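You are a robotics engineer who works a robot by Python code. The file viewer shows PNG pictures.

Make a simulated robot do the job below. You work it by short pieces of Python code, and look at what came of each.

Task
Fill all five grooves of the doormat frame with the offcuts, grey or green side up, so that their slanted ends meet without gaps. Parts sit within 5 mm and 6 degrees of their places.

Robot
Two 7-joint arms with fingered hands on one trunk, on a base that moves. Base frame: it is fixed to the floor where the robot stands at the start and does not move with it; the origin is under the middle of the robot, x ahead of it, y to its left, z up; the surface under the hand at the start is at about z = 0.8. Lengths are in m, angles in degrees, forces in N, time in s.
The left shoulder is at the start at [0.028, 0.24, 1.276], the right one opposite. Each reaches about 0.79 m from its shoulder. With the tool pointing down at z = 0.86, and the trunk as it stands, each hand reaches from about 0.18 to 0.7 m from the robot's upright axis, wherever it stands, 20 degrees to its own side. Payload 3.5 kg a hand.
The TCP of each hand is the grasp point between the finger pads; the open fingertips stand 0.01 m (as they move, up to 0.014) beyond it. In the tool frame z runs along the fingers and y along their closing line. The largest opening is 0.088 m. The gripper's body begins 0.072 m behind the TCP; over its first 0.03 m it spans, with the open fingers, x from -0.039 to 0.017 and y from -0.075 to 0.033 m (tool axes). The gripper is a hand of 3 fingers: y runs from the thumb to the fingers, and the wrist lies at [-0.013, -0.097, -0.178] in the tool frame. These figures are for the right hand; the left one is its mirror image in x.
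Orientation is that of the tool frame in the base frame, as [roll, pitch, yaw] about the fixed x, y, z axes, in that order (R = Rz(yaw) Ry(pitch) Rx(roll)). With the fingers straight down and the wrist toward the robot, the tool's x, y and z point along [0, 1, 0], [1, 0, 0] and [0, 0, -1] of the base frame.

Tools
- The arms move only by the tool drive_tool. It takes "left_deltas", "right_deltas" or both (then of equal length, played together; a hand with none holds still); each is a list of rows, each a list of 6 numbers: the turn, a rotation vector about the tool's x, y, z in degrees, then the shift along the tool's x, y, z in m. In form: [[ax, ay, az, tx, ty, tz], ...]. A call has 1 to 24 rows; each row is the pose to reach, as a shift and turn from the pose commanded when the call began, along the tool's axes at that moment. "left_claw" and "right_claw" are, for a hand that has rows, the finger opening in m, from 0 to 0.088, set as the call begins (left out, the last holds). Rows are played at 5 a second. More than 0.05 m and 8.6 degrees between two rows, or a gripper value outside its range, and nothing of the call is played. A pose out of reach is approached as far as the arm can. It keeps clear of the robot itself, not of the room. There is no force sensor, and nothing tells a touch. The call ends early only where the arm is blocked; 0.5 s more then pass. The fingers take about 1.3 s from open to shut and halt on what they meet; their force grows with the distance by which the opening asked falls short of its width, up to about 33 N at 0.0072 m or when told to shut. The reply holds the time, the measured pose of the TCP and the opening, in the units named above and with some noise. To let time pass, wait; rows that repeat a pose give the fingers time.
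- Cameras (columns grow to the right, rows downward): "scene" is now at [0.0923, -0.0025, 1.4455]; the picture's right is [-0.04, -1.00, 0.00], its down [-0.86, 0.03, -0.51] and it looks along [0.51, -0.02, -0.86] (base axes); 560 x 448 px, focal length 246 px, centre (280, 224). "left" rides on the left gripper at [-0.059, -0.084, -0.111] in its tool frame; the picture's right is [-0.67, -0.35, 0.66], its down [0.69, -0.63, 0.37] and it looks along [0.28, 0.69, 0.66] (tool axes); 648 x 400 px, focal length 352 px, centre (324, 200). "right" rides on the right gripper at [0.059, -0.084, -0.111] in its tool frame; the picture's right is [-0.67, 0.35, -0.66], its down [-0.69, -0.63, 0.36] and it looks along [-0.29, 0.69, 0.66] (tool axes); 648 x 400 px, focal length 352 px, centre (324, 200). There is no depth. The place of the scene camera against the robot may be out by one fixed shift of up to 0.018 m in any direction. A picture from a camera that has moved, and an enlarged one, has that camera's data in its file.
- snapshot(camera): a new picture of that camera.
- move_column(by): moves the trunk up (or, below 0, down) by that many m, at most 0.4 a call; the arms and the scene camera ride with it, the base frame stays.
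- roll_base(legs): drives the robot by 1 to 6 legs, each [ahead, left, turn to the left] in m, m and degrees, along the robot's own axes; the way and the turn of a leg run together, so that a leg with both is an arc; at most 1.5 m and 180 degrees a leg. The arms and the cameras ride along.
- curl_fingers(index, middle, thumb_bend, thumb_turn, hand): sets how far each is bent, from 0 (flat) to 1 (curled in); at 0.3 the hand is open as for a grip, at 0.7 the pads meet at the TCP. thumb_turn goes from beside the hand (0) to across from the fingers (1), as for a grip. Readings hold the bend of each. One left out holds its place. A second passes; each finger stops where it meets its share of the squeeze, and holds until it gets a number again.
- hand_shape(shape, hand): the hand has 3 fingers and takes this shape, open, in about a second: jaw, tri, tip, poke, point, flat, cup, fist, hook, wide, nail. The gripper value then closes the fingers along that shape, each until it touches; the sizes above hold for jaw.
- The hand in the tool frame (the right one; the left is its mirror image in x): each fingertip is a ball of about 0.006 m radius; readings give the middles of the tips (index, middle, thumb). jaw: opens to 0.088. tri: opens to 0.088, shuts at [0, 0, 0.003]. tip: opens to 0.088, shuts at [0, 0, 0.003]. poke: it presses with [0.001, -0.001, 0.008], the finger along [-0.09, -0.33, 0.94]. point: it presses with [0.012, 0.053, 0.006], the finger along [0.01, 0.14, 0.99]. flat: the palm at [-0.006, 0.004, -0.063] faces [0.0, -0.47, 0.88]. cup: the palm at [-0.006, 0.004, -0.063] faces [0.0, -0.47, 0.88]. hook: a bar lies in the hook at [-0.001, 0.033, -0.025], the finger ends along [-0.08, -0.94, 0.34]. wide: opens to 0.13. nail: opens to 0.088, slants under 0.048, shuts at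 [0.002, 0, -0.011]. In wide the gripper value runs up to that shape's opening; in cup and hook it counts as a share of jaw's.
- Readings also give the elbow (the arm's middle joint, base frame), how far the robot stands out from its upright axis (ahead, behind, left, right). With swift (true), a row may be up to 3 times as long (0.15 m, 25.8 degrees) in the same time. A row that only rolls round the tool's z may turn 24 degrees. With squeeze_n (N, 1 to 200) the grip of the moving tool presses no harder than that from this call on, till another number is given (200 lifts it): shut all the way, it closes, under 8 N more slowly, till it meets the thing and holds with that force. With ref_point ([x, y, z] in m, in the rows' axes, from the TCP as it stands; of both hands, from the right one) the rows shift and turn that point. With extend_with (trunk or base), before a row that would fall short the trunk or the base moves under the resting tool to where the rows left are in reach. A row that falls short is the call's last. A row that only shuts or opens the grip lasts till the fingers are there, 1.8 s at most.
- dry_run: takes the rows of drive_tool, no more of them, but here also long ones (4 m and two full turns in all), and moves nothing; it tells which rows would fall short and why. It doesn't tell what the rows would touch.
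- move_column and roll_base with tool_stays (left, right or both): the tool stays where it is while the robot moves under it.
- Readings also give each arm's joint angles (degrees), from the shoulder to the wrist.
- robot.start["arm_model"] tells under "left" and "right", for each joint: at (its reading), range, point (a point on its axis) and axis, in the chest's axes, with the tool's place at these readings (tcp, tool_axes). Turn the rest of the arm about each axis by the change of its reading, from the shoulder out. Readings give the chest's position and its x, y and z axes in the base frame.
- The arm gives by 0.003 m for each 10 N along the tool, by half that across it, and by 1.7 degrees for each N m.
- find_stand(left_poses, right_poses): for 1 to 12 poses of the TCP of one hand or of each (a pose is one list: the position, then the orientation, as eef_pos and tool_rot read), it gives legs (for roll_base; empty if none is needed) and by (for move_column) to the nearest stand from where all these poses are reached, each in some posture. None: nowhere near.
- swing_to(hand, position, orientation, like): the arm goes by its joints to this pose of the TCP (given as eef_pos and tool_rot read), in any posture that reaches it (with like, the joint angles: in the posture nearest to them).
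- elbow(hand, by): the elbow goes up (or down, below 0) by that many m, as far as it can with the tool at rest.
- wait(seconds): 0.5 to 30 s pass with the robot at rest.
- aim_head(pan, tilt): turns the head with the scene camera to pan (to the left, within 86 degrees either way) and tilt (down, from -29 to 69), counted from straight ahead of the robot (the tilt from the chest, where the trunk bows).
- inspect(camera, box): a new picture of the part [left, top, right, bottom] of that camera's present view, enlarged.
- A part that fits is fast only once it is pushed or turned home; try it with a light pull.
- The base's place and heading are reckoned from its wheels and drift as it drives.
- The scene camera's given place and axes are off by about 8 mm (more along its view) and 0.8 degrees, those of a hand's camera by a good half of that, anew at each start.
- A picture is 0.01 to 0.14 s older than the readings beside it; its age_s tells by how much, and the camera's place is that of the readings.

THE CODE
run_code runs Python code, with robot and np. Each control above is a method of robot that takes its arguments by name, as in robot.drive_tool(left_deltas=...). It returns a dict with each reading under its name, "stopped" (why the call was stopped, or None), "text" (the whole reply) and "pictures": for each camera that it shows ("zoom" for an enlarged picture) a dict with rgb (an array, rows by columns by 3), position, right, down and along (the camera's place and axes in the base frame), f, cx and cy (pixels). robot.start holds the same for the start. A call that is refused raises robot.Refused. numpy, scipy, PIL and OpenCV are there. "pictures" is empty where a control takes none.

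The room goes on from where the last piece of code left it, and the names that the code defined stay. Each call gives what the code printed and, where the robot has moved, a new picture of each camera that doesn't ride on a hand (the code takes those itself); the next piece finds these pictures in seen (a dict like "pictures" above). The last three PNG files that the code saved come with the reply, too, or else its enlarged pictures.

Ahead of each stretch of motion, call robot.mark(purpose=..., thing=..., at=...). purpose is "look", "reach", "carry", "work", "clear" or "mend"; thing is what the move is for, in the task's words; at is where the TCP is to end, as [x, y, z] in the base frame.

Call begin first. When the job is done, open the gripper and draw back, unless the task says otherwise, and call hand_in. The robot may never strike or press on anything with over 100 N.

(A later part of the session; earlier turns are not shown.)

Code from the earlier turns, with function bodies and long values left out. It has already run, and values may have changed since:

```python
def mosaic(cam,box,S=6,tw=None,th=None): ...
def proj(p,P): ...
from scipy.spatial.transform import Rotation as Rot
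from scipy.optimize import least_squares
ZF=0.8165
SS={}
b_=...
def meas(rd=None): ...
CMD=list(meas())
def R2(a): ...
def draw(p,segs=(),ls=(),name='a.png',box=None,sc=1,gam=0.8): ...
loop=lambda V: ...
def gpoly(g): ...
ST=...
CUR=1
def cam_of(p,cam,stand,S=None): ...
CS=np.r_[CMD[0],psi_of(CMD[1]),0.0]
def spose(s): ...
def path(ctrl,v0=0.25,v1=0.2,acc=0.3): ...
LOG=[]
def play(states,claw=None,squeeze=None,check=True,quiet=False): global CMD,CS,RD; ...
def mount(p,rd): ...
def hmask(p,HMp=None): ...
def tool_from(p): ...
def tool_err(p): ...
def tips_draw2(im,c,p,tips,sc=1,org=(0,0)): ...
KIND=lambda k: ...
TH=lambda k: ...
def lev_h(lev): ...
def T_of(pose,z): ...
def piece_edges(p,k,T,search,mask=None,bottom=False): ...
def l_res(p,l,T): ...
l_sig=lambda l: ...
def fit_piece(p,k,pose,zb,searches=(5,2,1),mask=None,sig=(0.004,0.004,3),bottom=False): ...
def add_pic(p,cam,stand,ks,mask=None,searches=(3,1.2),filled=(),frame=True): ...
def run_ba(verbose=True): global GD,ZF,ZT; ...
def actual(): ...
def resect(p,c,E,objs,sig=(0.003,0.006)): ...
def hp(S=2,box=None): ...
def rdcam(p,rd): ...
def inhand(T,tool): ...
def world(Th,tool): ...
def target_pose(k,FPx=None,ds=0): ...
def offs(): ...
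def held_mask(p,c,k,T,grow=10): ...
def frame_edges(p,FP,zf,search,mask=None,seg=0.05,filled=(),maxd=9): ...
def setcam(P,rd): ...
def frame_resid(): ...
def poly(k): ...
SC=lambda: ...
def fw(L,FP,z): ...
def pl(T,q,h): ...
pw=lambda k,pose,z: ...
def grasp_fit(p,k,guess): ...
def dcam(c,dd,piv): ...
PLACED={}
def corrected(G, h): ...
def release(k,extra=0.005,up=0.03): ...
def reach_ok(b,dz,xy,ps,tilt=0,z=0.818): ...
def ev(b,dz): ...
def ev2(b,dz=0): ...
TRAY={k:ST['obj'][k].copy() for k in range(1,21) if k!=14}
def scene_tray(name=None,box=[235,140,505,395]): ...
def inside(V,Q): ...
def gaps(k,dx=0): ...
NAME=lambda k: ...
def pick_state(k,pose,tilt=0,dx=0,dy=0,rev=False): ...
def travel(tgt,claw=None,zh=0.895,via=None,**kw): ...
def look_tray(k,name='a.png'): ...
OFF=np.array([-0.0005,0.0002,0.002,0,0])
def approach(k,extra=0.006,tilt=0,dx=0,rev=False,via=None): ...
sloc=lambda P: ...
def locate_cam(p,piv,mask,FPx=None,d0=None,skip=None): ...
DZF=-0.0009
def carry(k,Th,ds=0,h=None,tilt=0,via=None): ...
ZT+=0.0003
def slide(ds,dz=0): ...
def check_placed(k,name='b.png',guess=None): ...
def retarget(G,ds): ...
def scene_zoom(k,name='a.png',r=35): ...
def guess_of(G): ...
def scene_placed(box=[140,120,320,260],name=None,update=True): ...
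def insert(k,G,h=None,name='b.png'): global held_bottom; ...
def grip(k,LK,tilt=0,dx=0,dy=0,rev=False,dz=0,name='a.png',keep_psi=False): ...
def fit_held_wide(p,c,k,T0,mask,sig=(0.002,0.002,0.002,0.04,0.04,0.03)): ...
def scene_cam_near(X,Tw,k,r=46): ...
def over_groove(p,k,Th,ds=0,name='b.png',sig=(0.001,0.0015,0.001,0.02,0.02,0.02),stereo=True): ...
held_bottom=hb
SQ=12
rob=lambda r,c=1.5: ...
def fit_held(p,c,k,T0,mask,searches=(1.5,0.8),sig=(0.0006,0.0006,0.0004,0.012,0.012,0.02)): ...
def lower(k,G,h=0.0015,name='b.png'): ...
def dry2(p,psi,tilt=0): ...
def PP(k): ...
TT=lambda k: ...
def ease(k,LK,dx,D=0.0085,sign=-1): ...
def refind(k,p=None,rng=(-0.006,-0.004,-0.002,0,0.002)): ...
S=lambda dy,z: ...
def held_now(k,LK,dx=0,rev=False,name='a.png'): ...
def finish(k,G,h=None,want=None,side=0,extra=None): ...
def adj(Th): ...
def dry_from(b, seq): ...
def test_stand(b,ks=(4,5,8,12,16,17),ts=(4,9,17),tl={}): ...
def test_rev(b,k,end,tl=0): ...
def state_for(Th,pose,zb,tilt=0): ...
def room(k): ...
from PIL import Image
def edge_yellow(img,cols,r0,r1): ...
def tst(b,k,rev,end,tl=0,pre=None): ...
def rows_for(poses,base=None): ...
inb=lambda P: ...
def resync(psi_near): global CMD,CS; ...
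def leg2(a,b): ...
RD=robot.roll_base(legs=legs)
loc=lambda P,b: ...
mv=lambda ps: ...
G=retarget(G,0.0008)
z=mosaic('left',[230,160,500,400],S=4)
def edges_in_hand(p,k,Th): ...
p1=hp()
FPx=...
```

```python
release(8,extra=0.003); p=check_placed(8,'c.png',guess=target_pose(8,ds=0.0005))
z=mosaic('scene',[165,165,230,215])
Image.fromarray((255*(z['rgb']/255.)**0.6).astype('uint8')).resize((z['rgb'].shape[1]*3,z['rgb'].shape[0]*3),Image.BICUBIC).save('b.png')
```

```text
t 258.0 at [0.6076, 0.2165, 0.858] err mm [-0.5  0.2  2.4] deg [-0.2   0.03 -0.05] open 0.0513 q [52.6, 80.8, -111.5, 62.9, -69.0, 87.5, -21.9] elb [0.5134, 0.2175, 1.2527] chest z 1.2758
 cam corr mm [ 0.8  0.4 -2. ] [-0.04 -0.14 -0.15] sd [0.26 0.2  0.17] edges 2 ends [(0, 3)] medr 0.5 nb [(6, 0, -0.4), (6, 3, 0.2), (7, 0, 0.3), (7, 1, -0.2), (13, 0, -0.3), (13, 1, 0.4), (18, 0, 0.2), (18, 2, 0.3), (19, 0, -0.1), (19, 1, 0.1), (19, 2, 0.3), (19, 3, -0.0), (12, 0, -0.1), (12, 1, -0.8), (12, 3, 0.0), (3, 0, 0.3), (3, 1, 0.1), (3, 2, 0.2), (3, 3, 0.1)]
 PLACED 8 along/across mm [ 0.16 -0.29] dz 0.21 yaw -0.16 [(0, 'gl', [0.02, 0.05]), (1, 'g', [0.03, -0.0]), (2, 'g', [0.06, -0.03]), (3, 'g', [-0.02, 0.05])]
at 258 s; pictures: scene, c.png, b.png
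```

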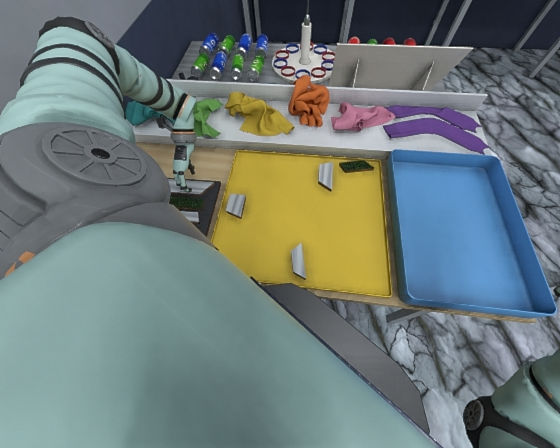

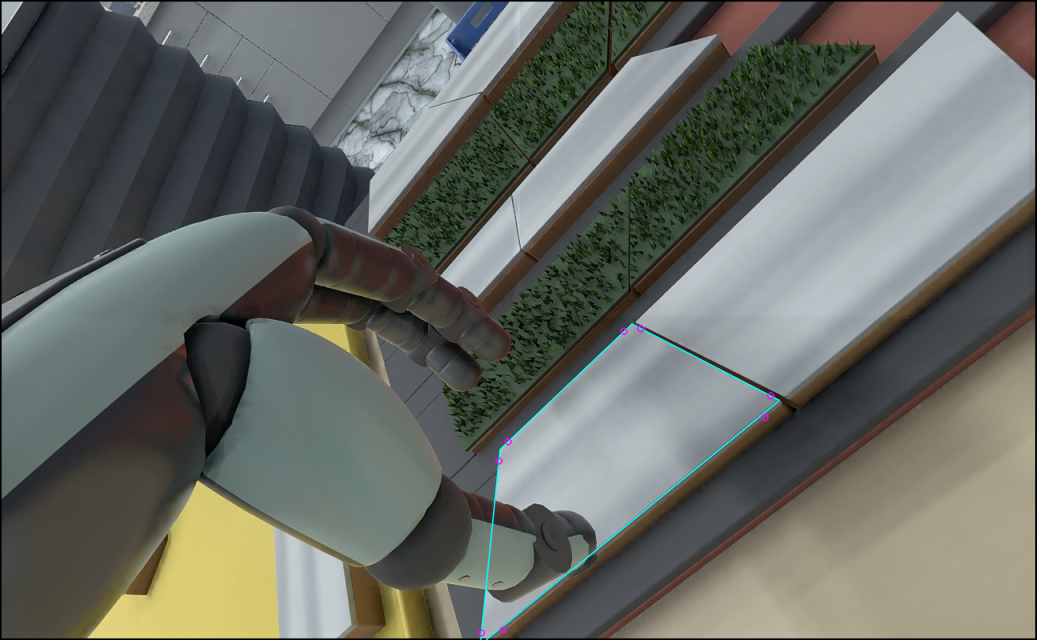

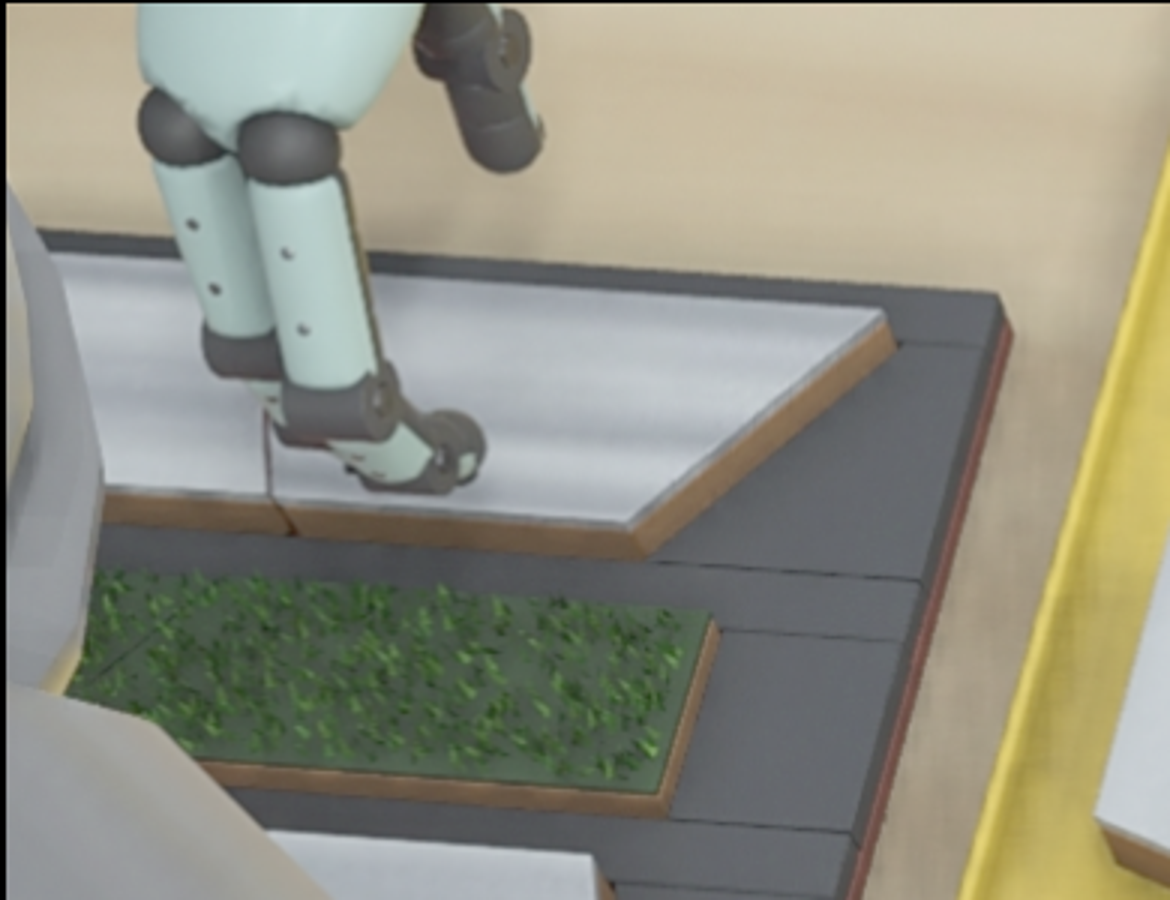

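```python
b=np.array(RD['robot x, y, heading'],float); print(tst(b,4,True,-188.9),gaps(4))
LK=approach(4,rev=True)
```

```text
ok [(40, None), (40, None)]
t 261.2 at [0.6311, -0.2048, 0.8502] err mm [-1.3  0.2  2.4] deg [-0.08  0.12  0.14] open 0.0484 q [65.3, 54.2, -101.6, 62.4, -34.0, 32.2, 91.4] elb [0.5328, 0.0711, 1.2143] chest z 1.273
 cam corr [0.1 0.1 0.4] [-0.03  0.01 -0.02] off [-1.2  0.3  2.8  0.1  0. ] piece moved [-0.  -0.   0.2] [(0, 'gl'), (0, 'b'), (1, 'gl'), (1, 'b'), (2, 'g')] 0
at 261 s; pictures: scene, a.png
```

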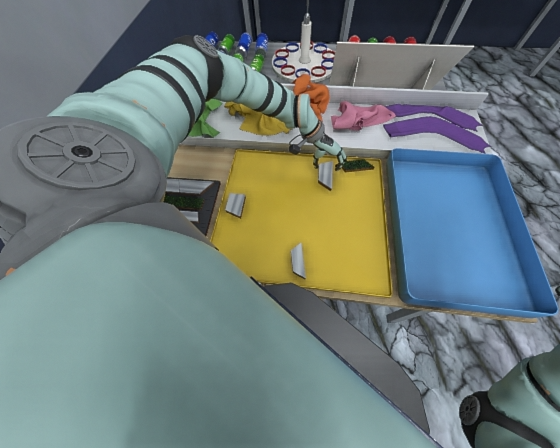

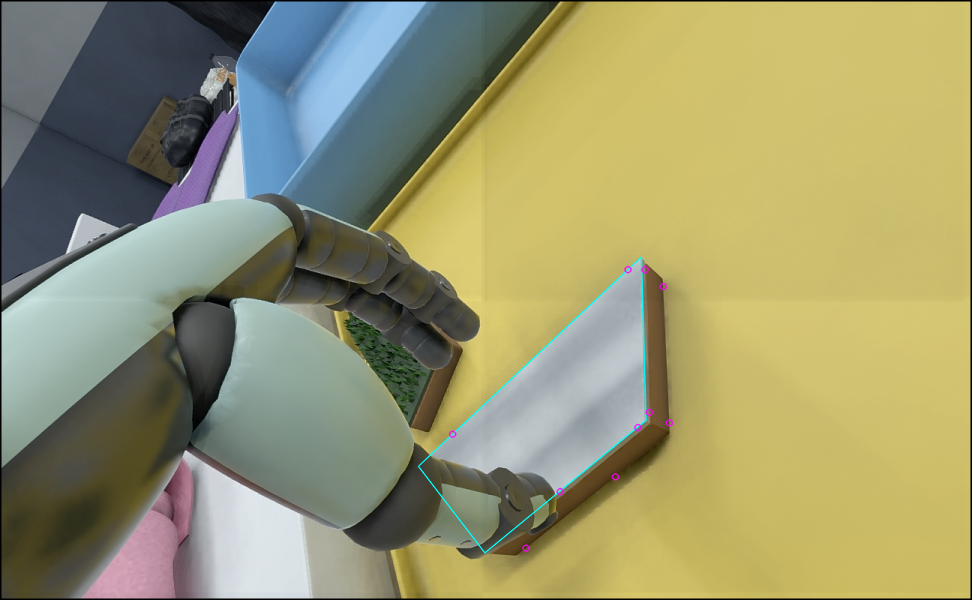

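```python
print(SS[4],SS[16],SS[20],'camera reach s',SS[4]+0.085)
DX4=0.004 if SS[4]+0.085>0.41 else 0
assert SS[4]+0.085-DX4<0.424
Th=adj(grip(4,LK,rev=True,dx=DX4))
r=room(4)
G=carry(4,Th,ds=-0.001)
```

```text
0.3285 0.24850000000000003 0.33349999999999996 camera reach s 0.41350000000000003
t 263.6 at [0.6377, -0.2048, 0.8209] err mm [0.8 1.3 1.9] deg [-0.1   0.02  0.07] open 0.0364 q [61.1, 48.8, -98.6, 52.7, -33.3, 35.8, 85.7] elb [0.5217, 0.0604, 1.1829] chest z 1.273
 in hand mm [-5.9  1.6 14. ] yaw 179.65 [(0, 'gl', -0.01), (1, 'gl', 0.0), (2, 'g', -1.1)]
 room right/left mm [2.87 0.55]
t 268.1 at [0.4234, 0.4935, 0.8419] err mm [-0.4  0.7  1.2] deg [-0.1   0.01  0.05] open 0.0365 q [14.8, 92.2, -117.1, 67.2, -34.7, 58.1, -54.4] elb [0.4486, 0.3181, 1.2548] chest z 1.2732
 cam corr mm [ 0.4  1.3 -1. ] [ 0.16  0.07 -0.11] sd [0.15 0.11 0.24] edges 4 ends [(5, 1)] medr 0.49 nb [(10, 1, 0.4), (11, 2, 0.9), (16, 0, -0.1), (16, 2, 0.4), (16, 3, 0.2)]
 slip mm [-0.52 -0.11  0.05] deg [ 0.36 -0.69  0.72] sd [0.5  0.49 0.89] [(0, 'gl', 0.0), (1, 'gl', -0.0), (0, 'b', -0.01)] scene None
 piece-target(-1.0): along 0.78 across 0.46 mm, underside above rib 11.88 mm, yaw 0.66, tilt [0.73 0.35] off [-0.1  2.   0.1]
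at 268 s; pictures: scene, a.png, b.png
```

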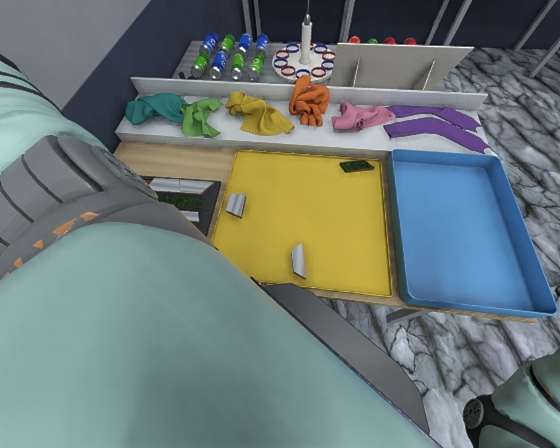

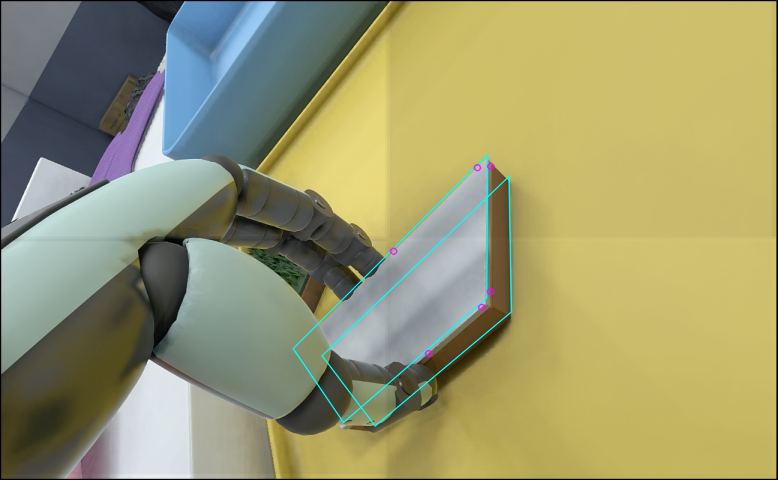

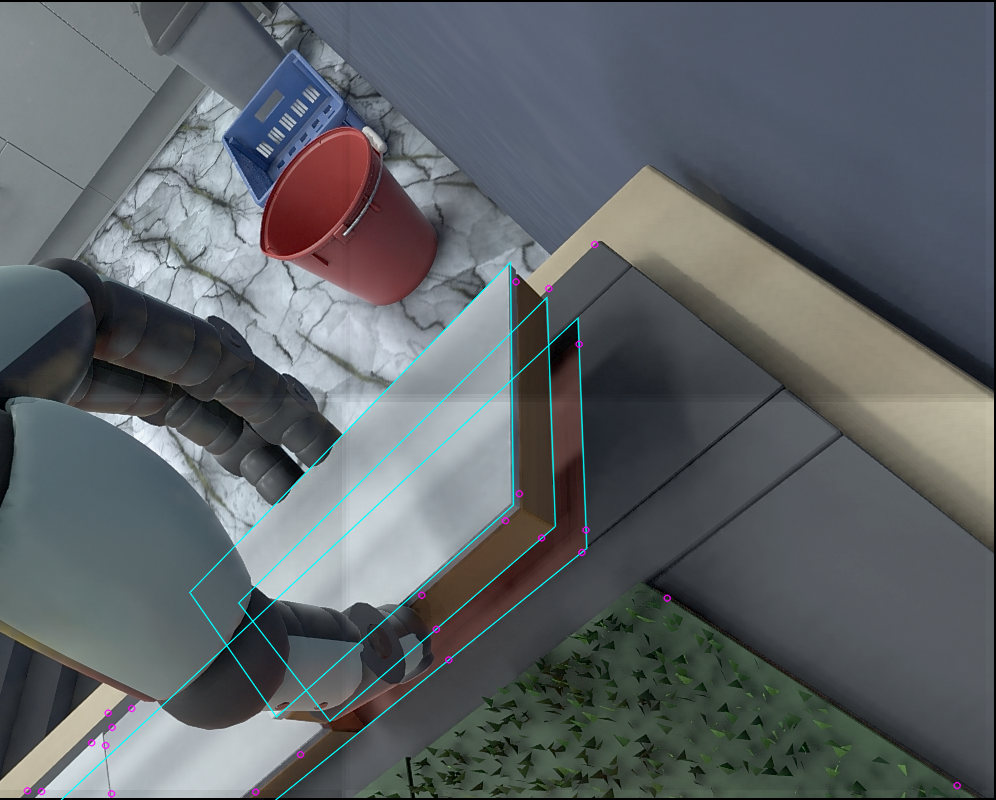

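```python
G['err'][3]*=0.6
G=lower(4,retarget(G,-0.001),h=0.002)
```

```text
cam corr mm [ 0.2  1.3 -0.8] [ 0.04  0.1  -0.06] sd [0.43 0.34 0.41] edges 2 ends [] medr 0.88 nb [(10, 1, 0.1), (11, 2, 1.0), (16, 0, -0.4), (16, 2, 0.5), (16, 3, 0.1)]
 slip mm [-0.65 -0.43  0.71] deg [ 0.19  1.02 -0.63] sd [0.11 0.67 0.74] [(0, 'gl', 0.01), (1, 'gl', -0.0), (2, 'g', 0.0)] scene None
 piece-target(-1.0): along -0.59 across -0.41 mm, underside above rib 2.66 mm, yaw -0.42, tilt [-0.31  0.56] off [-0.1  2.   0.1]
at 269 s; pictures: scene, b.png
```

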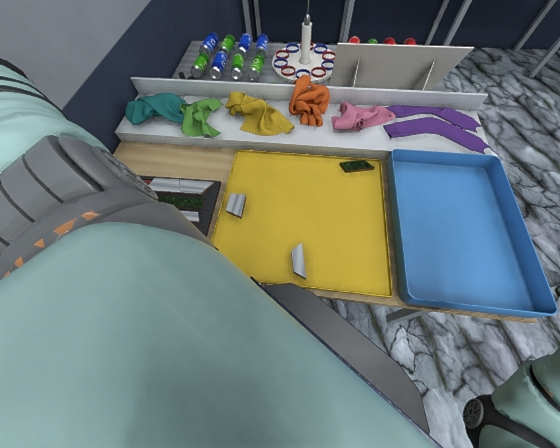

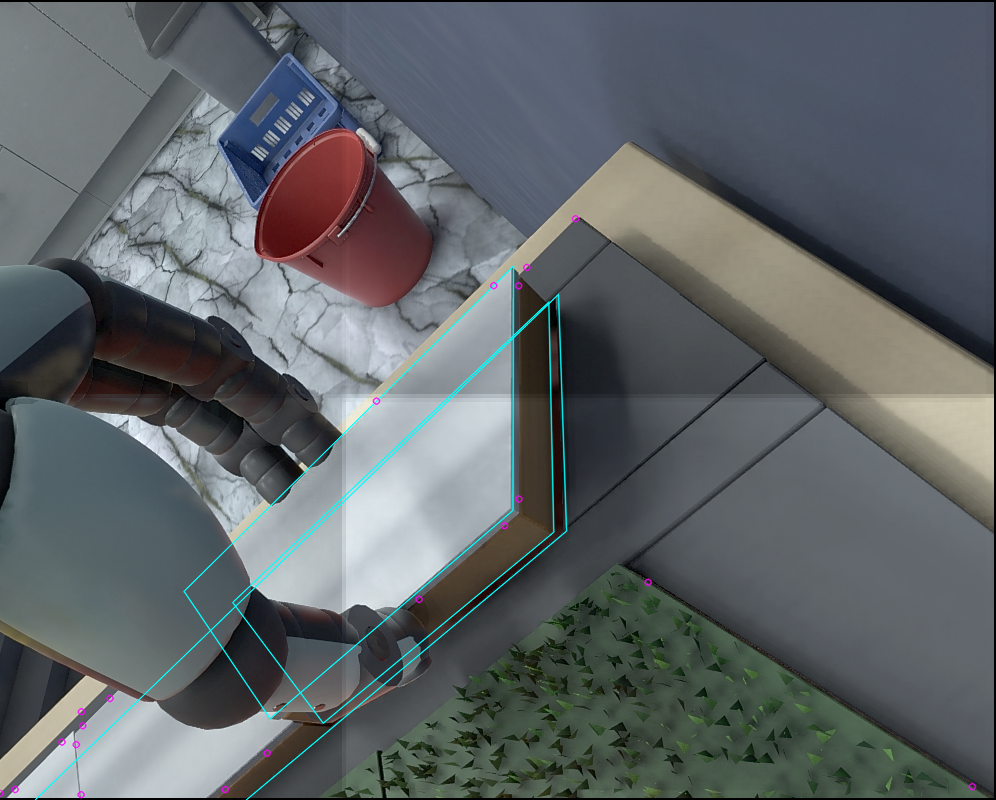

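```python
z=mosaic('left',[190,110,480,400],S=4); Image.fromarray((255*(z['rgb']/255.)**0.55).astype('uint8')).save('a.png')
for s_,r_ in LOG[-3:]: print(np.round(s_,4),r_['left_eef_pos'],r_['left_tool_rot'],r_['left_opening'],r_['left_fingertips'])
V=pl(G['Tw'],poly(4),0); FPx=ST['obj'][0]; L_=lambda V:np.round(np.c_[(V[:,:2]-FPx[:2])@R2(FPx[2]),V[:,2]-ZF]*1e3,2).tolist()
print(L_(V)); print(np.round(gpoly(5)*SC()*1e3,2).tolist()); print(L_(pw(16,PLACED[16],ZF)))
```

```text
[  0.6369  -0.2061   0.819  -99.9716   0.    ] [0.6377, -0.2048, 0.8209] [179.9, 0.0, -9.9] 0.0364 [[-0.0064, 0.024, 0.0046], [0.0092, 0.0244, 0.0032], [0.0003, -0.0244, 0.0032]]
[   0.4238    0.4928    0.8407 -188.6469    0.    ] [0.4234, 0.4935, 0.8419] [180.0, -0.1, -98.6] 0.0365 [[-0.0049, 0.0237, 0.003], [0.0088, 0.0242, 0.0029], [-0.001, -0.0265, 0.002]]
[   0.4241    0.492     0.8308 -189.0431    0.    ] [0.4239, 0.4927, 0.8317] [180.0, 0.0, -99.1] 0.0365 [[-0.0049, 0.0237, 0.003], [0.0088, 0.0242, 0.0029], [0.0001, -0.0264, 0.0019]]
[[290.97, -56.36, 2.65], [357.3, -56.84, 2.3], [387.29, -14.66, 2.55], [276.44, -13.85, 3.14]]
[[25.85, -57.19], [358.93, -57.19], [389.97, -12.84], [41.37, -12.84]]
[[213.87, -56.75, 0.0], [289.82, -56.14, 0.0], [274.64, -13.86, 0.0], [213.54, -14.35, 0.0]]
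at 269 s; pictures: a.png
```

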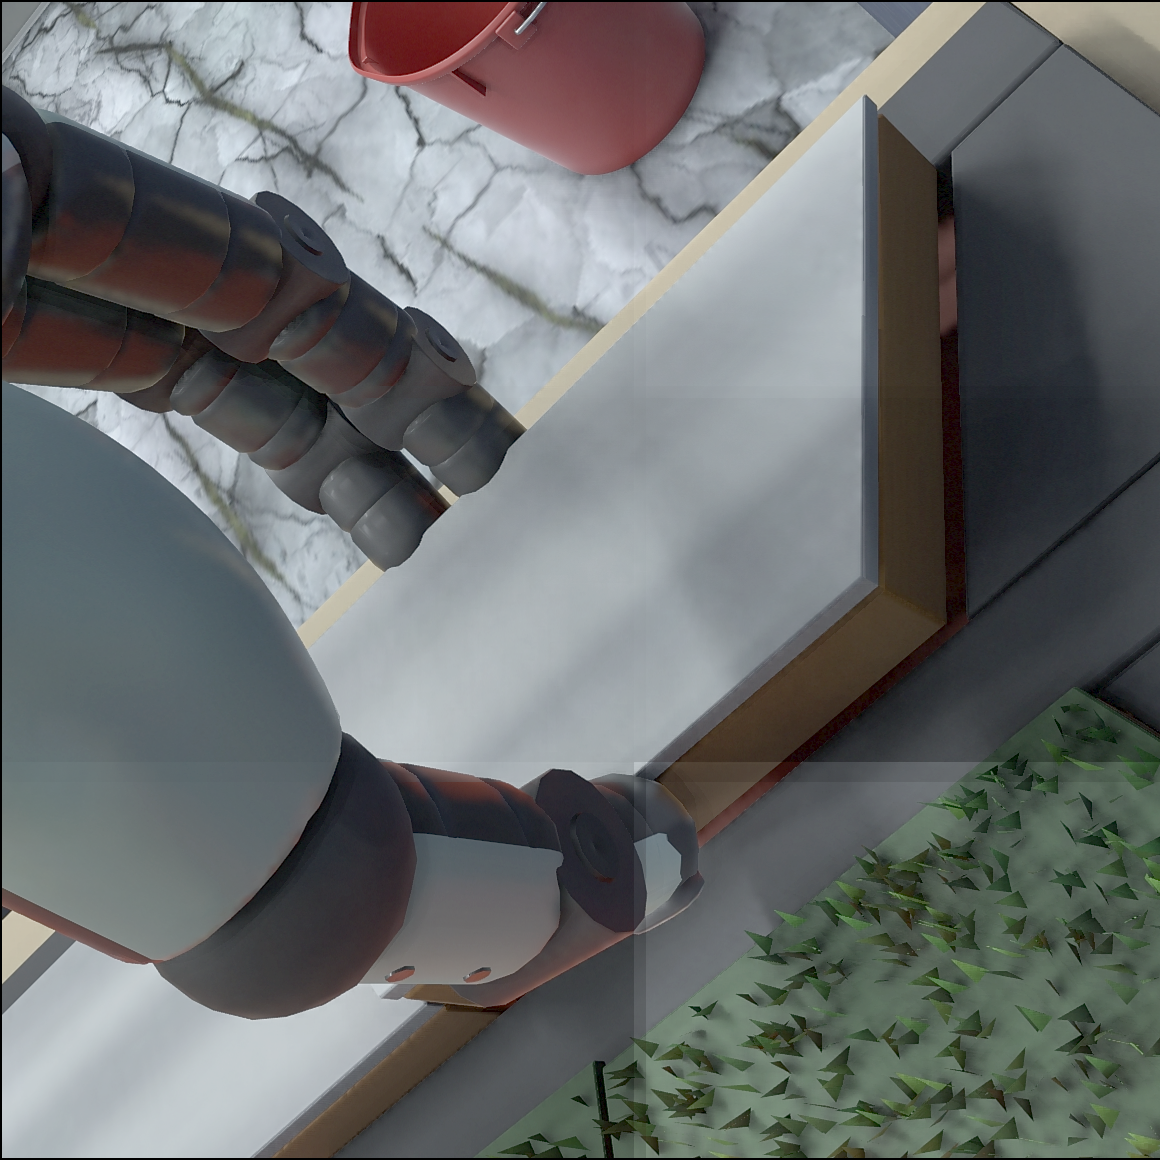

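```python
G['err'][3]*=0.8
finish(4,retarget(G,-0.0012))
```

```text
cam corr mm [ 0.2  0.9 -0.7] [ 0.01  0.12 -0.27] sd [0.44 0.35 0.4 ] edges 3 ends [] medr 0.54 nb [(10, 1, 0.1), (11, 2, 1.1), (16, 0, -0.3), (16, 2, 0.5), (16, 3, 0.1)]
 slip mm [ 0.17 -0.25 -0.02] deg [-0.42 -0.37  0.05] sd [0.11 0.59 0.66] [(0, 'gl', 0.0), (1, 'gl', 0.0), (2, 'g', 0.0)] scene None
 piece-target(0.0): along -1.63 across 0.17 mm, underside above rib -4.02 mm, yaw 0.12, tilt [0.02 0.24] off [-0.6  1.5 -0.6]
t 272.0 at [0.423, 0.493, 0.8556] err mm [-0.8  0.6  0.7] deg [0.01 0.1  0.21] open 0.0451 q [15.7, 95.0, -117.0, 70.0, -36.7, 58.2, -53.6] elb [0.4478, 0.3215, 1.2744] chest z 1.2732
 cam corr mm [-0.   0.7 -1.1] [ 0.06  0.06 -0.19] sd [0.4  0.32 0.44] edges 4 ends [] medr 0.39 nb [(10, 1, 0.2), (11, 2, 1.0), (16, 0, -0.3), (16, 3, 0.2)]
 PLACED 4 along/across mm [-1.67  0.05] dz 0.34 yaw -0.05 [(0, 'gl', [0.04, 0.11]), (1, 'gl', [-0.02, 0.02]), (2, 'g', [0.09, 0.05])]
at 272 s; pictures: scene, c.png
```

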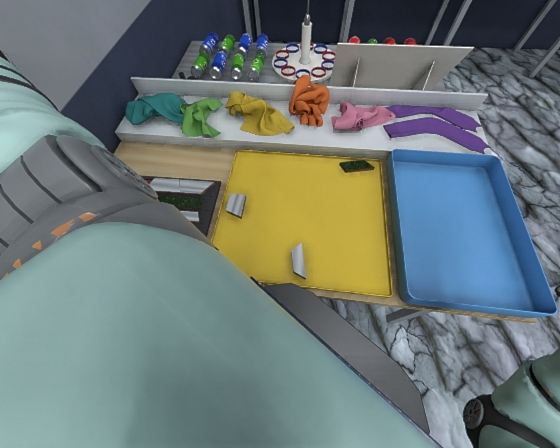

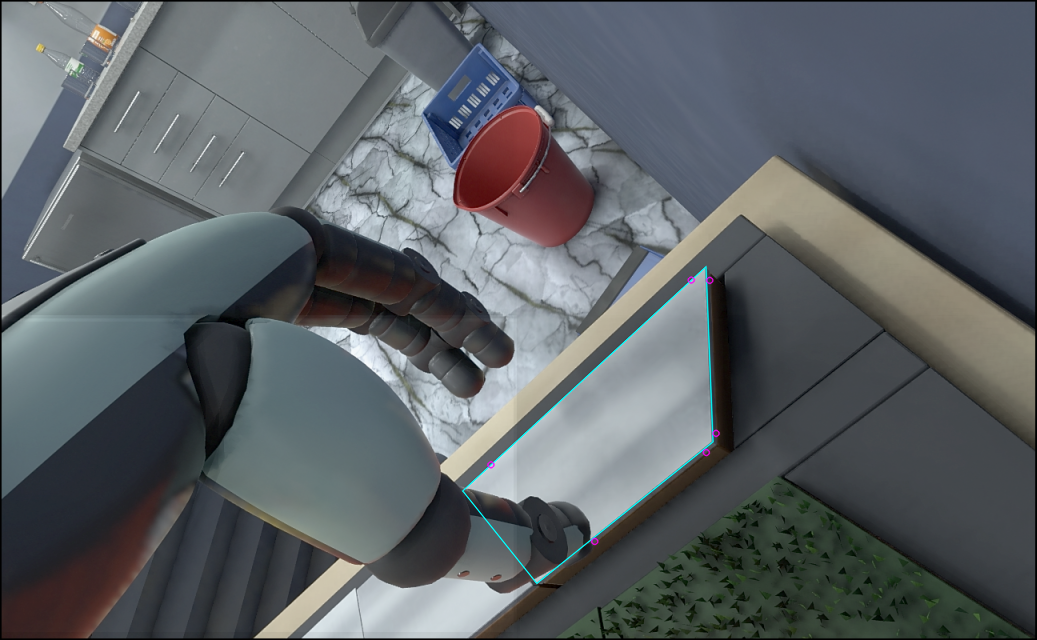

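```python
FPx=ST['obj'][0]
for k in (3,19,20,1,13,14): print(k,np.round((pw(k,PLACED[k],0)[:,:2]-FPx[:2])@R2(FPx[2])*1e3,1).tolist())
print(5,np.round((pw(5,target_pose(5),0)[:,:2]-FPx[:2])@R2(FPx[2])*1e3,1).tolist(),SS[5])
M=mosaic('scene',[325,140,395,185]); cs=cam_of(M,0,CUR); x,ls,rms=fit_piece(cs,5,TRAY[5],ZT,(3,1)); print(np.round((x-TRAY[5])*[1e3,1e3,1],1))
segs=loop(pw(5,x,ZT+TH(5)))+loop(pw(5,x,ZT))
for dd_ in (0.010,0.020):
    q=np.array([[-0.06,0.0182+dd_],[0.05,0.0182+dd_]])@R2(x[2]).T+x[:2]; segs.append((np.r_[q[0],0.815],np.r_[q[1],0.815]))
draw(cs,segs,ls,'a.png',gam=0.7,sc=3)
Image.fromarray((255*(M['rgb']/255.)**0.7).astype('uint8')).resize((M['rgb'].shape[1]*3,M['rgb'].shape[0]*3),Image.BICUBIC).save('b.png')
```

```text
3 [[98.7, -170.7], [203.3, -170.3], [181.9, -139.9], [109.3, -140.2]]
19 [[133.4, -285.6], [215.0, -285.0], [231.7, -236.4], [116.0, -237.2]]
20 [[295.6, -285.1], [391.2, -285.0], [357.1, -236.5], [295.6, -236.6]]
1 [[264.5, -171.1], [373.8, -171.2], [373.8, -140.7], [285.8, -140.6]]
13 [[121.8, -221.6], [219.5, -221.4], [206.6, -185.0], [147.2, -185.1]]
14 [[318.4, -222.4], [367.8, -222.0], [380.3, -185.4], [292.6, -186.1]]
5 [[221.5, -221.7], [316.4, -221.7], [290.9, -185.2], [208.7, -185.2]] 0.2585
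[0.1 0.  0.1]
at 272 s; pictures: a.png, b.png
```

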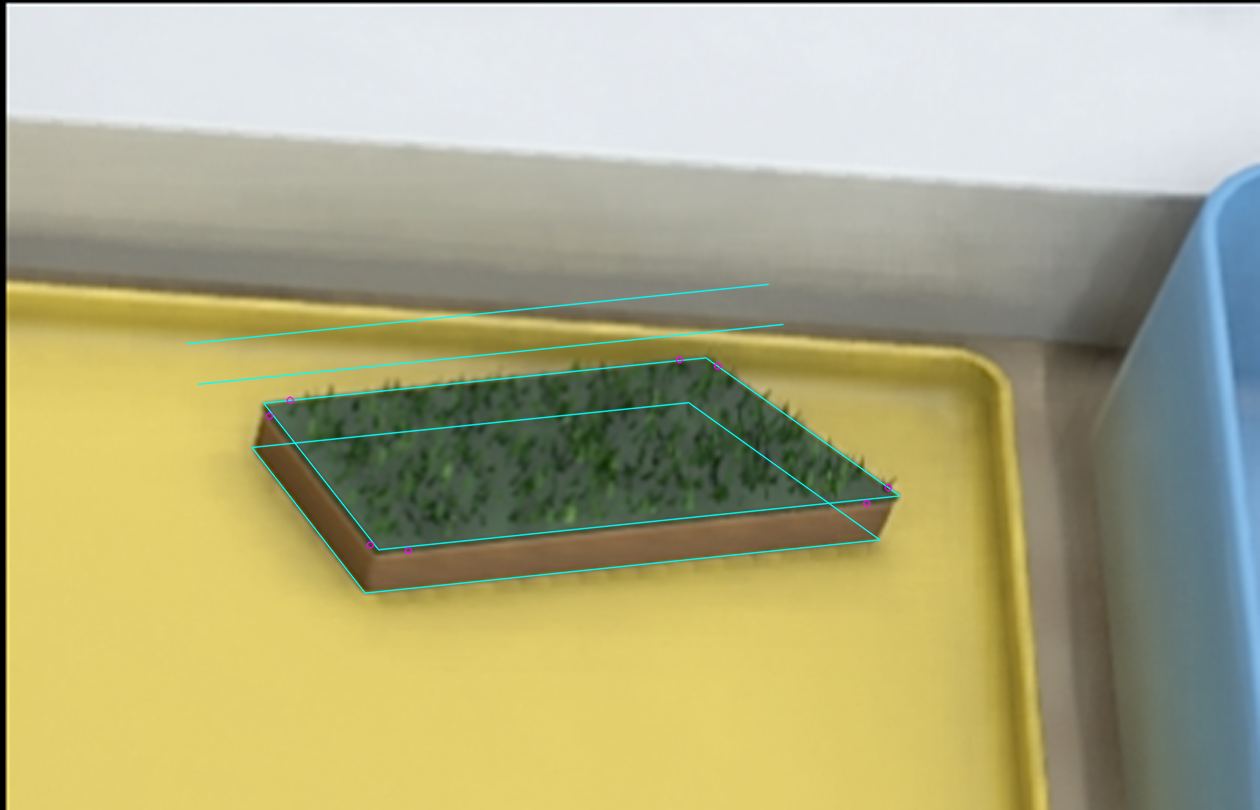

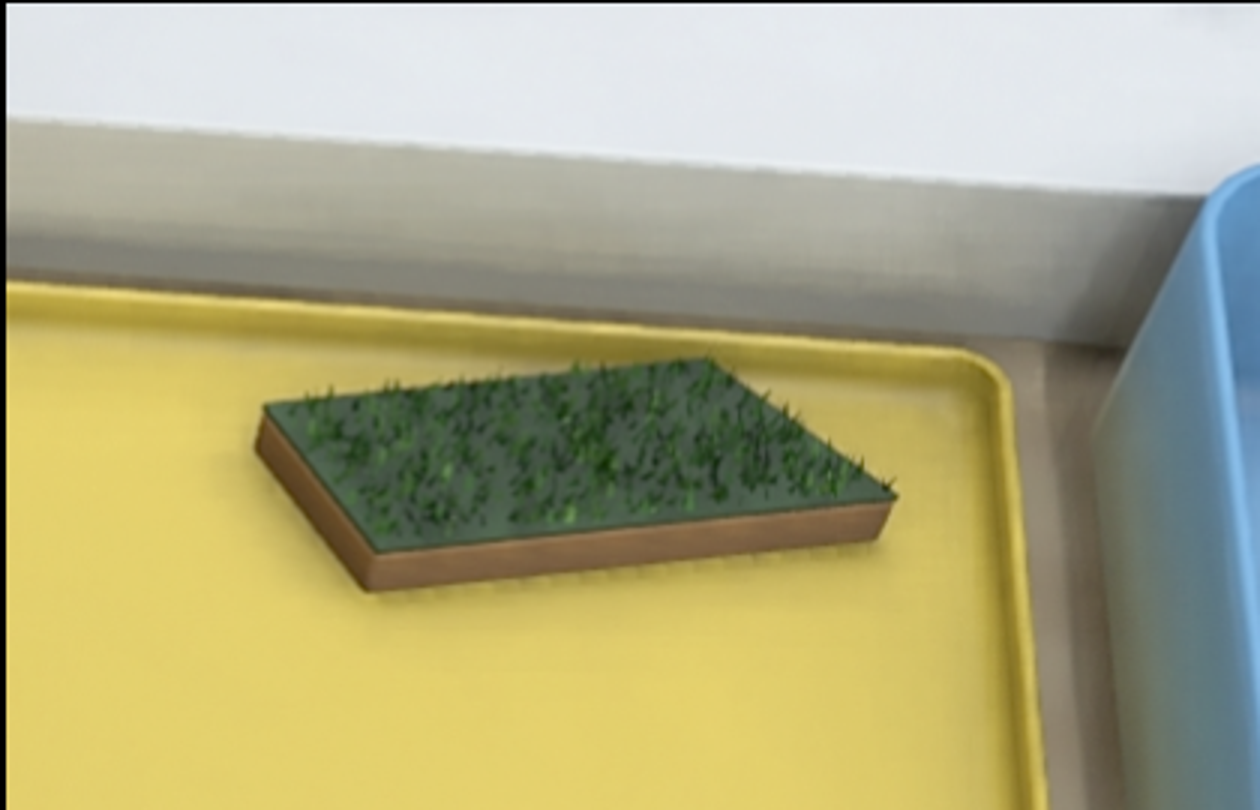

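```python
DX5=0.013
def dry_states(P):
    P=np.array(P); t=robot.dry_run(left_deltas=rows_for([spose(s) for s in P]))['text']; return t.split('\nleft fingertips')[0][:260]
def sub(P,n): return P[np.linspace(0,len(P)-1,n+1)[1:].astype(int)]
def tpath(a,b,zh=0.895,via=None): return path([a,np.r_[a[:2],max(zh,a[2]+0.005),a[3:]]]+([] if via is None else [via])+[np.r_[b[:2],zh,b[3:]],b])
s=pick_state(5,TRAY[5],0,DX5,0,True); s0=s-OFF; hov=s0+[0,0,0.028,0,0]
tp=target_pose(5); e=np.r_[tp[:2]-DX5*(R2(tp[2])@[1,0]),ZF+0.0096-0.003-0.002,-188.9,0]
P1=tpath(CS,hov); P2=tpath(s0,e+[0,0,0.011,0,0],0.90)
print(len(P1),len(P2),dry_states(np.vstack([sub(P1,10),[s0],sub(P2,12),[e]])))
```

```text
26 26 every row is in reach
at 272 s; pictures: scene
```

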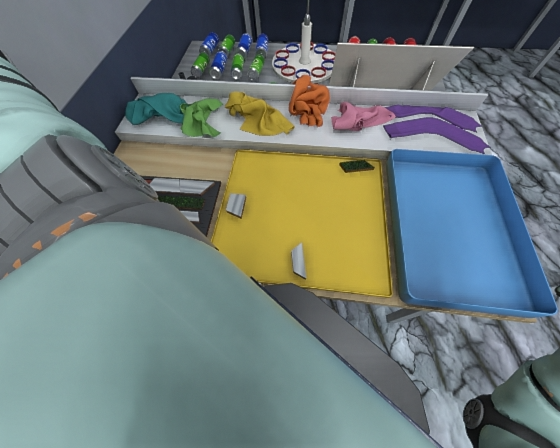

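```python
LK=approach(5,rev=True,dx=DX5)
```

```text
t 278.8 at [0.6618, -0.2956, 0.8459] err mm [-0.5  0.1  2.7] deg [-0.01  0.2  -0.19] open 0.0424 q [59.8, 24.5, -69.6, 43.0, 53.4, -75.8, 114.6] elb [0.4637, -0.0418, 1.1403] chest z 1.2735
 cam corr [ 0.4 -2.  -1. ] [ 0.    0.03 -0.01] off [-0.  -1.9  1.7 -0.2  0. ] piece moved [-0.1  0.2  0.1] [(0, 'Gl'), (0, 'b'), (1, 'G'), (2, 'G')] 0
at 279 s; pictures: scene, a.png
```

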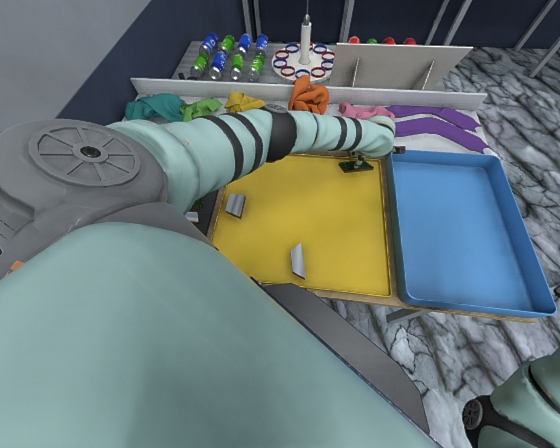

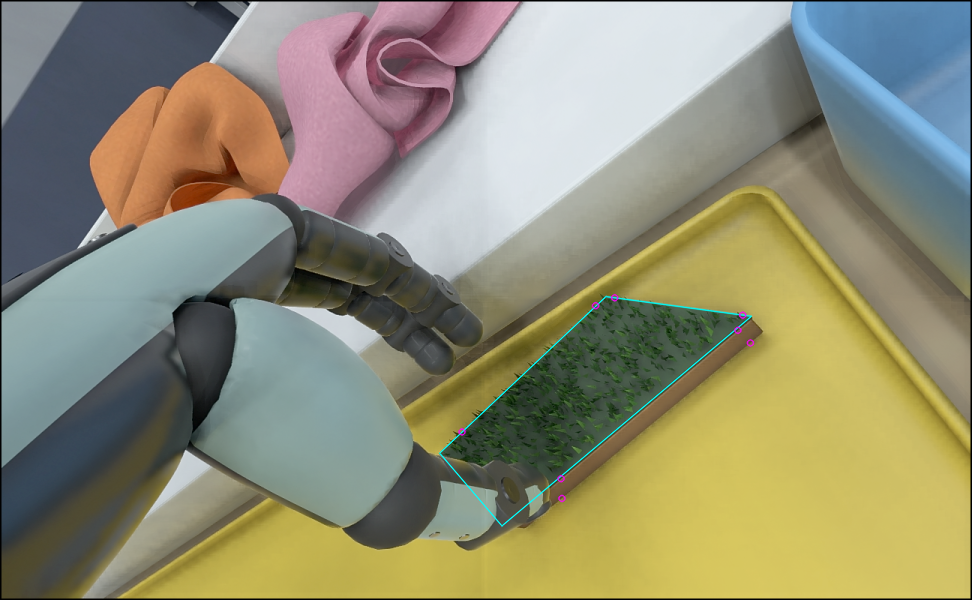

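```python
xk,off,d=LK; S5=lambda dy,h:pick_state(5,xk,0,DX5,dy+0.0003,True)-off+[0,0,h,0,0]
play([S5(-0.001,0.020),S5(-0.0016,0.011),S5(-0.0024,0.005),S5(-0.0032,0.0018),S5(-0.0035,0.0002)],quiet=True)
print(RD['left_eef_pos'],np.round((meas()[0]-CMD[0])*1e3,1),RD['left_opening'],RD['left_fingertips'])
play([CS.copy()],claw=0.0,squeeze=SQ)
Th=adj(held_now(5,LK,DX5,True))
```

```text
[0.6593, -0.2939, 0.8176] [ 0.8 -0.4  1.9] 0.0423 [[-0.0046, 0.0267, 0.003], [0.0093, 0.0268, 0.0036], [0.0002, -0.0278, 0.0011]]
t 282.0 at [0.6592, -0.2936, 0.8174] err mm [ 0.7 -0.1  1.7] deg [ 0.02 -0.3   0.04] open 0.0329 q [58.7, 20.4, -70.7, 35.9, 50.3, -70.7, 113.9] elb [0.4467, -0.0562, 1.1305] chest z 1.2735
 in hand mm [-13.7   0.2   9.3] yaw -178.92 [(0, 'Gl', 0.0), (1, 'G', -0.0), (2, 'G', 0.03)]
at 282 s; pictures: scene, a.png
```

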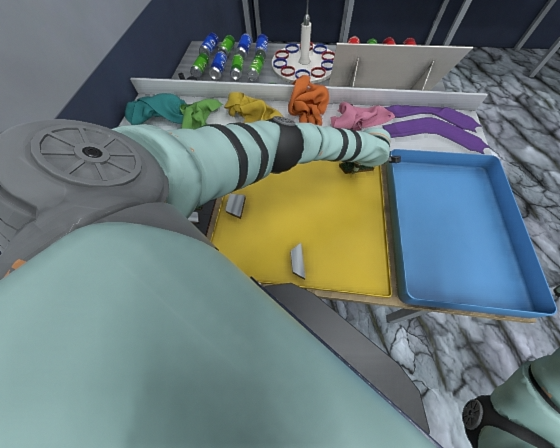

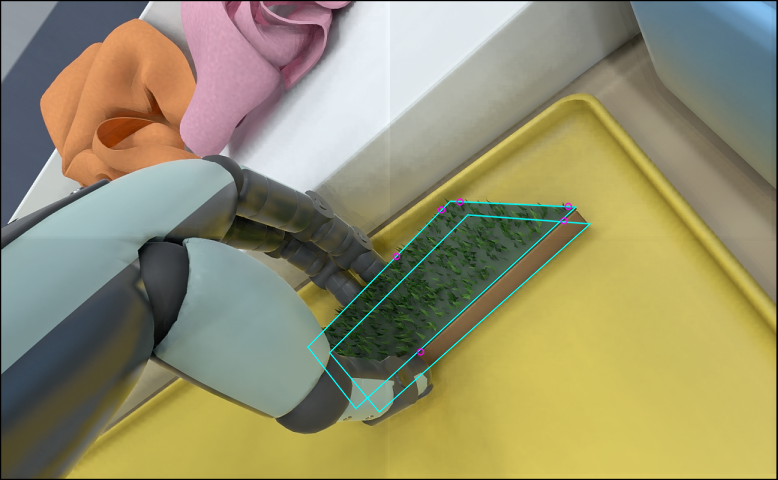

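```python
r=room(5)
G=carry(5,Th,ds=-0.0004,h=0.011)
```

```text
room right/left mm [1.87 1.04]
t 289.5 at [0.5781, 0.3895, 0.8356] err mm [ 0.7 -0.6  1.5] deg [-0.07 -0.39  0.07] open 0.0302 q [35.4, 79.5, -122.0, 43.2, -48.7, 84.9, -51.1] elb [0.4882, 0.2582, 1.2128] chest z 1.2742
 cam corr mm [ 1.   1.8 -0.9] [ 0.    0.11 -0.03] sd [0.18 0.15 0.21] edges 0 ends [] medr 0.5 nb [(14, 0, -0.1), (14, 1, -0.1), (20, 2, 0.1), (20, 3, 0.3), (10, 0, -0.0), (10, 3, 0.1), (15, 0, -0.0), (1, 0, 0.3), (1, 1, 0.5), (1, 2, 0.3), (1, 3, -0.0), (13, 0, -0.2), (18, 0, 0.2), (18, 2, 0.3), (19, 1, 0.1), (19, 2, 0.0), (3, 0, 0.3), (3, 3, 0.2), (16, 0, 0.7), (16, 1, -0.2), (16, 3, 0.1), (4, 0, 0.8), (4, 2, 0.4), (4, 3, -1.0)]
 slip mm [-0.3  -0.04 -0.95] deg [ 0.09  1.81 -1.84] sd [0.46 0.54 0.8 ] [(0, 'Gl', 0.01), (1, 'G', -0.06), (2, 'G', -0.2), (0, 'b', -0.09)] scene None
 piece-target(-0.4): along 0.57 across -1.40 mm, underside above rib 9.36 mm, yaw -1.82, tilt [-1.81 -0.54] off [1.7 1.3 0.6]
at 290 s; pictures: scene, b.png
```

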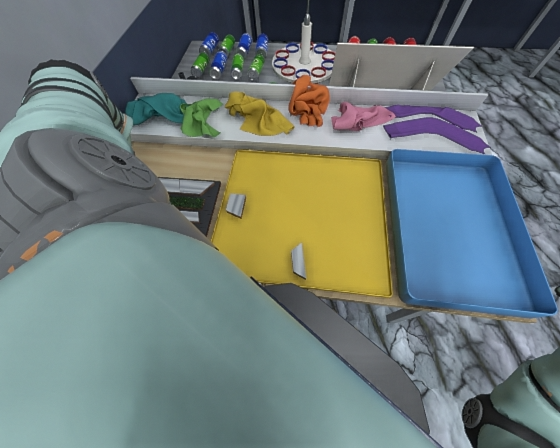

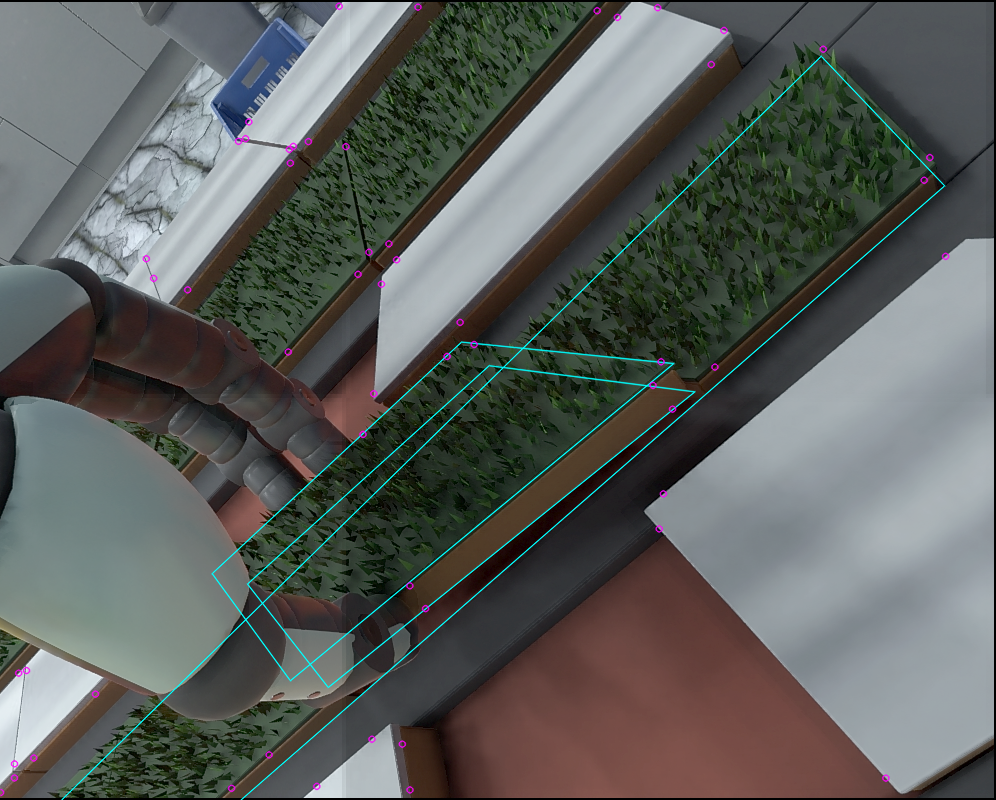

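```python
import cv2
old=np.array(Image.open('a.png').convert('RGB')); print(old.shape); OLD5=old.copy()
Th_pick=(np.array([Th[0][0],(Th[0][1]+0.0007)/0.3,Th[0][2]]),Th[1]); print(Th_pick[0])
def track_pose(old,gam,p,k,Th0,Tg,name='c.png'):
    c=cam_of(p,1,CUR); H,W=p['rgb'].shape[:2]; sc=old.shape[1]/W; scy=old.shape[0]/H
    A=cv2.resize(old,(W,H),interpolation=cv2.INTER_CUBIC).astype(np.float32)
    B=255*(p['rgb'].astype(np.float32)/255)**gam; B=cv2.resize(cv2.resize(B,old.shape[1::-1],interpolation=cv2.INTER_AREA),(W,H),interpolation=cv2.INTER_CUBIC)
    ov=((A[...,2]>A[...,0]+35)&(A[...,1]>A[...,0]+35))|((A[...,0]>A[...,1]+30)&(A[...,2]>A[...,1]+30)); ov=cv2.dilate(ov.astype('uint8'),np.ones((5,5)))>0
    def nrm(I,m=None):
        g=np.log(I[...,1]+I[...,0]*0.5+5); w=np.ones_like(g) if m is None else (~m).astype(np.float32)
        g=(g-cv2.GaussianBlur(g*w,(0,0),6)/(cv2.GaussianBlur(w,(0,0),6)+1e-6))*w; return g
    a,b=nrm(A,ov),nrm(B); T0=world(Th0,p['tool']); zt=TH(k)+0.0012; hm=hmask(p)
    Q=np.array([[x,y] for x in np.arange(-0.05,0.056,0.004) for y in np.arange(-0.0135,0.0136,0.0038)]); Q=Q[inside(poly(k)*[0.93,0.85],Q)]
    u0=proj(c,pl(T0,Q,zt)); ug=proj(c,pl(Tg,Q,zt)); out=[]; r=11; s_=7
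    for q,u,v in zip(Q,u0,ug):
        x,y=np.round(u).astype(int); X,Y=np.round(v+[x,y]-u).astype(int)
        if hm[y-r:y+r+1,x-r:x+r+1].any() or y+r+s_>=H: continue
        t=a[y-r:y+r+1,x-r:x+r+1]; R_=cv2.matchTemplate(b[Y-r-s_:Y+r+s_+1,X-r-s_:X+r+s_+1],t,cv2.TM_CCOEFF_NORMED); j,i=np.unravel_index(R_.argmax(),R_.shape)
        if R_.max()<0.55 or not(0<i<2*s_ and 0<j<2*s_): continue
        pk=lambda m,z,n:0.5*(m-n)/(m-2*z+n)
        out.append(np.r_[q,u,u+[X-x+i-s_+pk(*R_[j,i-1:i+2]),Y-y+j-s_+pk(*R_[j-1:j+2,i])],R_.max()])
    out=np.array(out); mk=lambda d:(T0[0]+T0[1]@d[:3],T0[1]@Rot.from_rotvec(d[3:]).as_matrix())
    f=lambda d:np.r_[(proj(c,pl(mk(d),out[:,:2],zt))-out[:,4:6]).ravel()/0.3,d/[.003,.003,.003,.1,.1,.1]]
    s=least_squares(f,np.zeros(6),loss='soft_l1',x_scale=[1e-3]*3+[1e-2]*3); d=s.x; sd=np.sqrt(np.diag(np.linalg.inv(s.jac.T@s.jac)))
    print(len(out),'slip',np.round(d[:3]*1e3,2),np.round(np.degrees(d[3:]),2),'sd',np.round(sd[:3]*1e3,2),np.round(np.degrees(sd[3:]),2),'med px',round(np.median(abs(s.fun[:-6]))*0.3,2))
    im=B.clip(0,255).astype('uint8').copy()
    for o in out: cv2.line(im,tuple(np.round(o[2:4]).astype(int)),tuple(np.round(o[4:6]).astype(int)),(255,0,255),1)
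    Image.fromarray(im[280:750,480:1050]).resize((1140,940)).save(name); return inhand(mk(d),p['tool']),out
p=G['p']; Th2,trk=track_pose(old,0.7,p,5,Th_pick,world(G['Th'],p['tool']))
c=cam_of(p,1,CUR); T2=world(Th2,p['tool']); ls=piece_edges(c,5,T2,1.2,hmask(p))+held_bottom(c,5,T2,1.2,hmask(p)); print([(l['i'],l['lev'],np.round(l_res(c,l,T2),2).tolist()) for l in ls])
for s_,r_ in LOG[-4:]: print(np.round(s_,4),r_['left_opening'],r_['left_fingertips'])
```

```text
(480, 778, 3)
[-0.01372023  0.00015923  0.00929744]
code142:10: RuntimeWarning: invalid value encountered in log
  g=np.log(I[...,1]+I[...,0]*0.5+5); w=np.ones_like(g) if m is None else (~m).astype(np.float32)
25 slip [-0.52 -0.6  -1.49] [ 0.08  2.74 -1.33] sd [0.07 0.14 0.15] [0.26 0.23 0.13] med px 0.28
[(0, 'Gl', [-0.07, -0.1]), (1, 'G', [0.18, 0.05]), (2, 'G', [0.24, 0.09]), (0, 'b', [-0.11, -0.17])]
[ 0.6585 -0.2935  0.8157  3.3596  0.    ] 0.0423 [[-0.0046, 0.0267, 0.003], [0.0093, 0.0268, 0.0036], [0.0002, -0.0278, 0.0011]]
[ 0.6585 -0.2935  0.8157  3.3596  0.    ] 0.0329 [[-0.0051, 0.0219, 0.003], [0.0093, 0.0223, 0.0032], [-0.0001, -0.0223, 0.0018]]
[   0.5844    0.3308    0.8775 -173.3122    0.    ] 0.0302 [[-0.0041, 0.0213, 0.0029], [0.0083, 0.0206, 0.0035], [0.0006, -0.0227, 0.0021]]
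[   0.5774    0.3901    0.8341 -190.0728    0.    ] 0.0302 [[-0.0067, 0.0217, 0.0028], [0.0083, 0.0206, 0.0035], [0.0006, -0.0227, 0.0021]]
at 290 s; pictures: c.png
```

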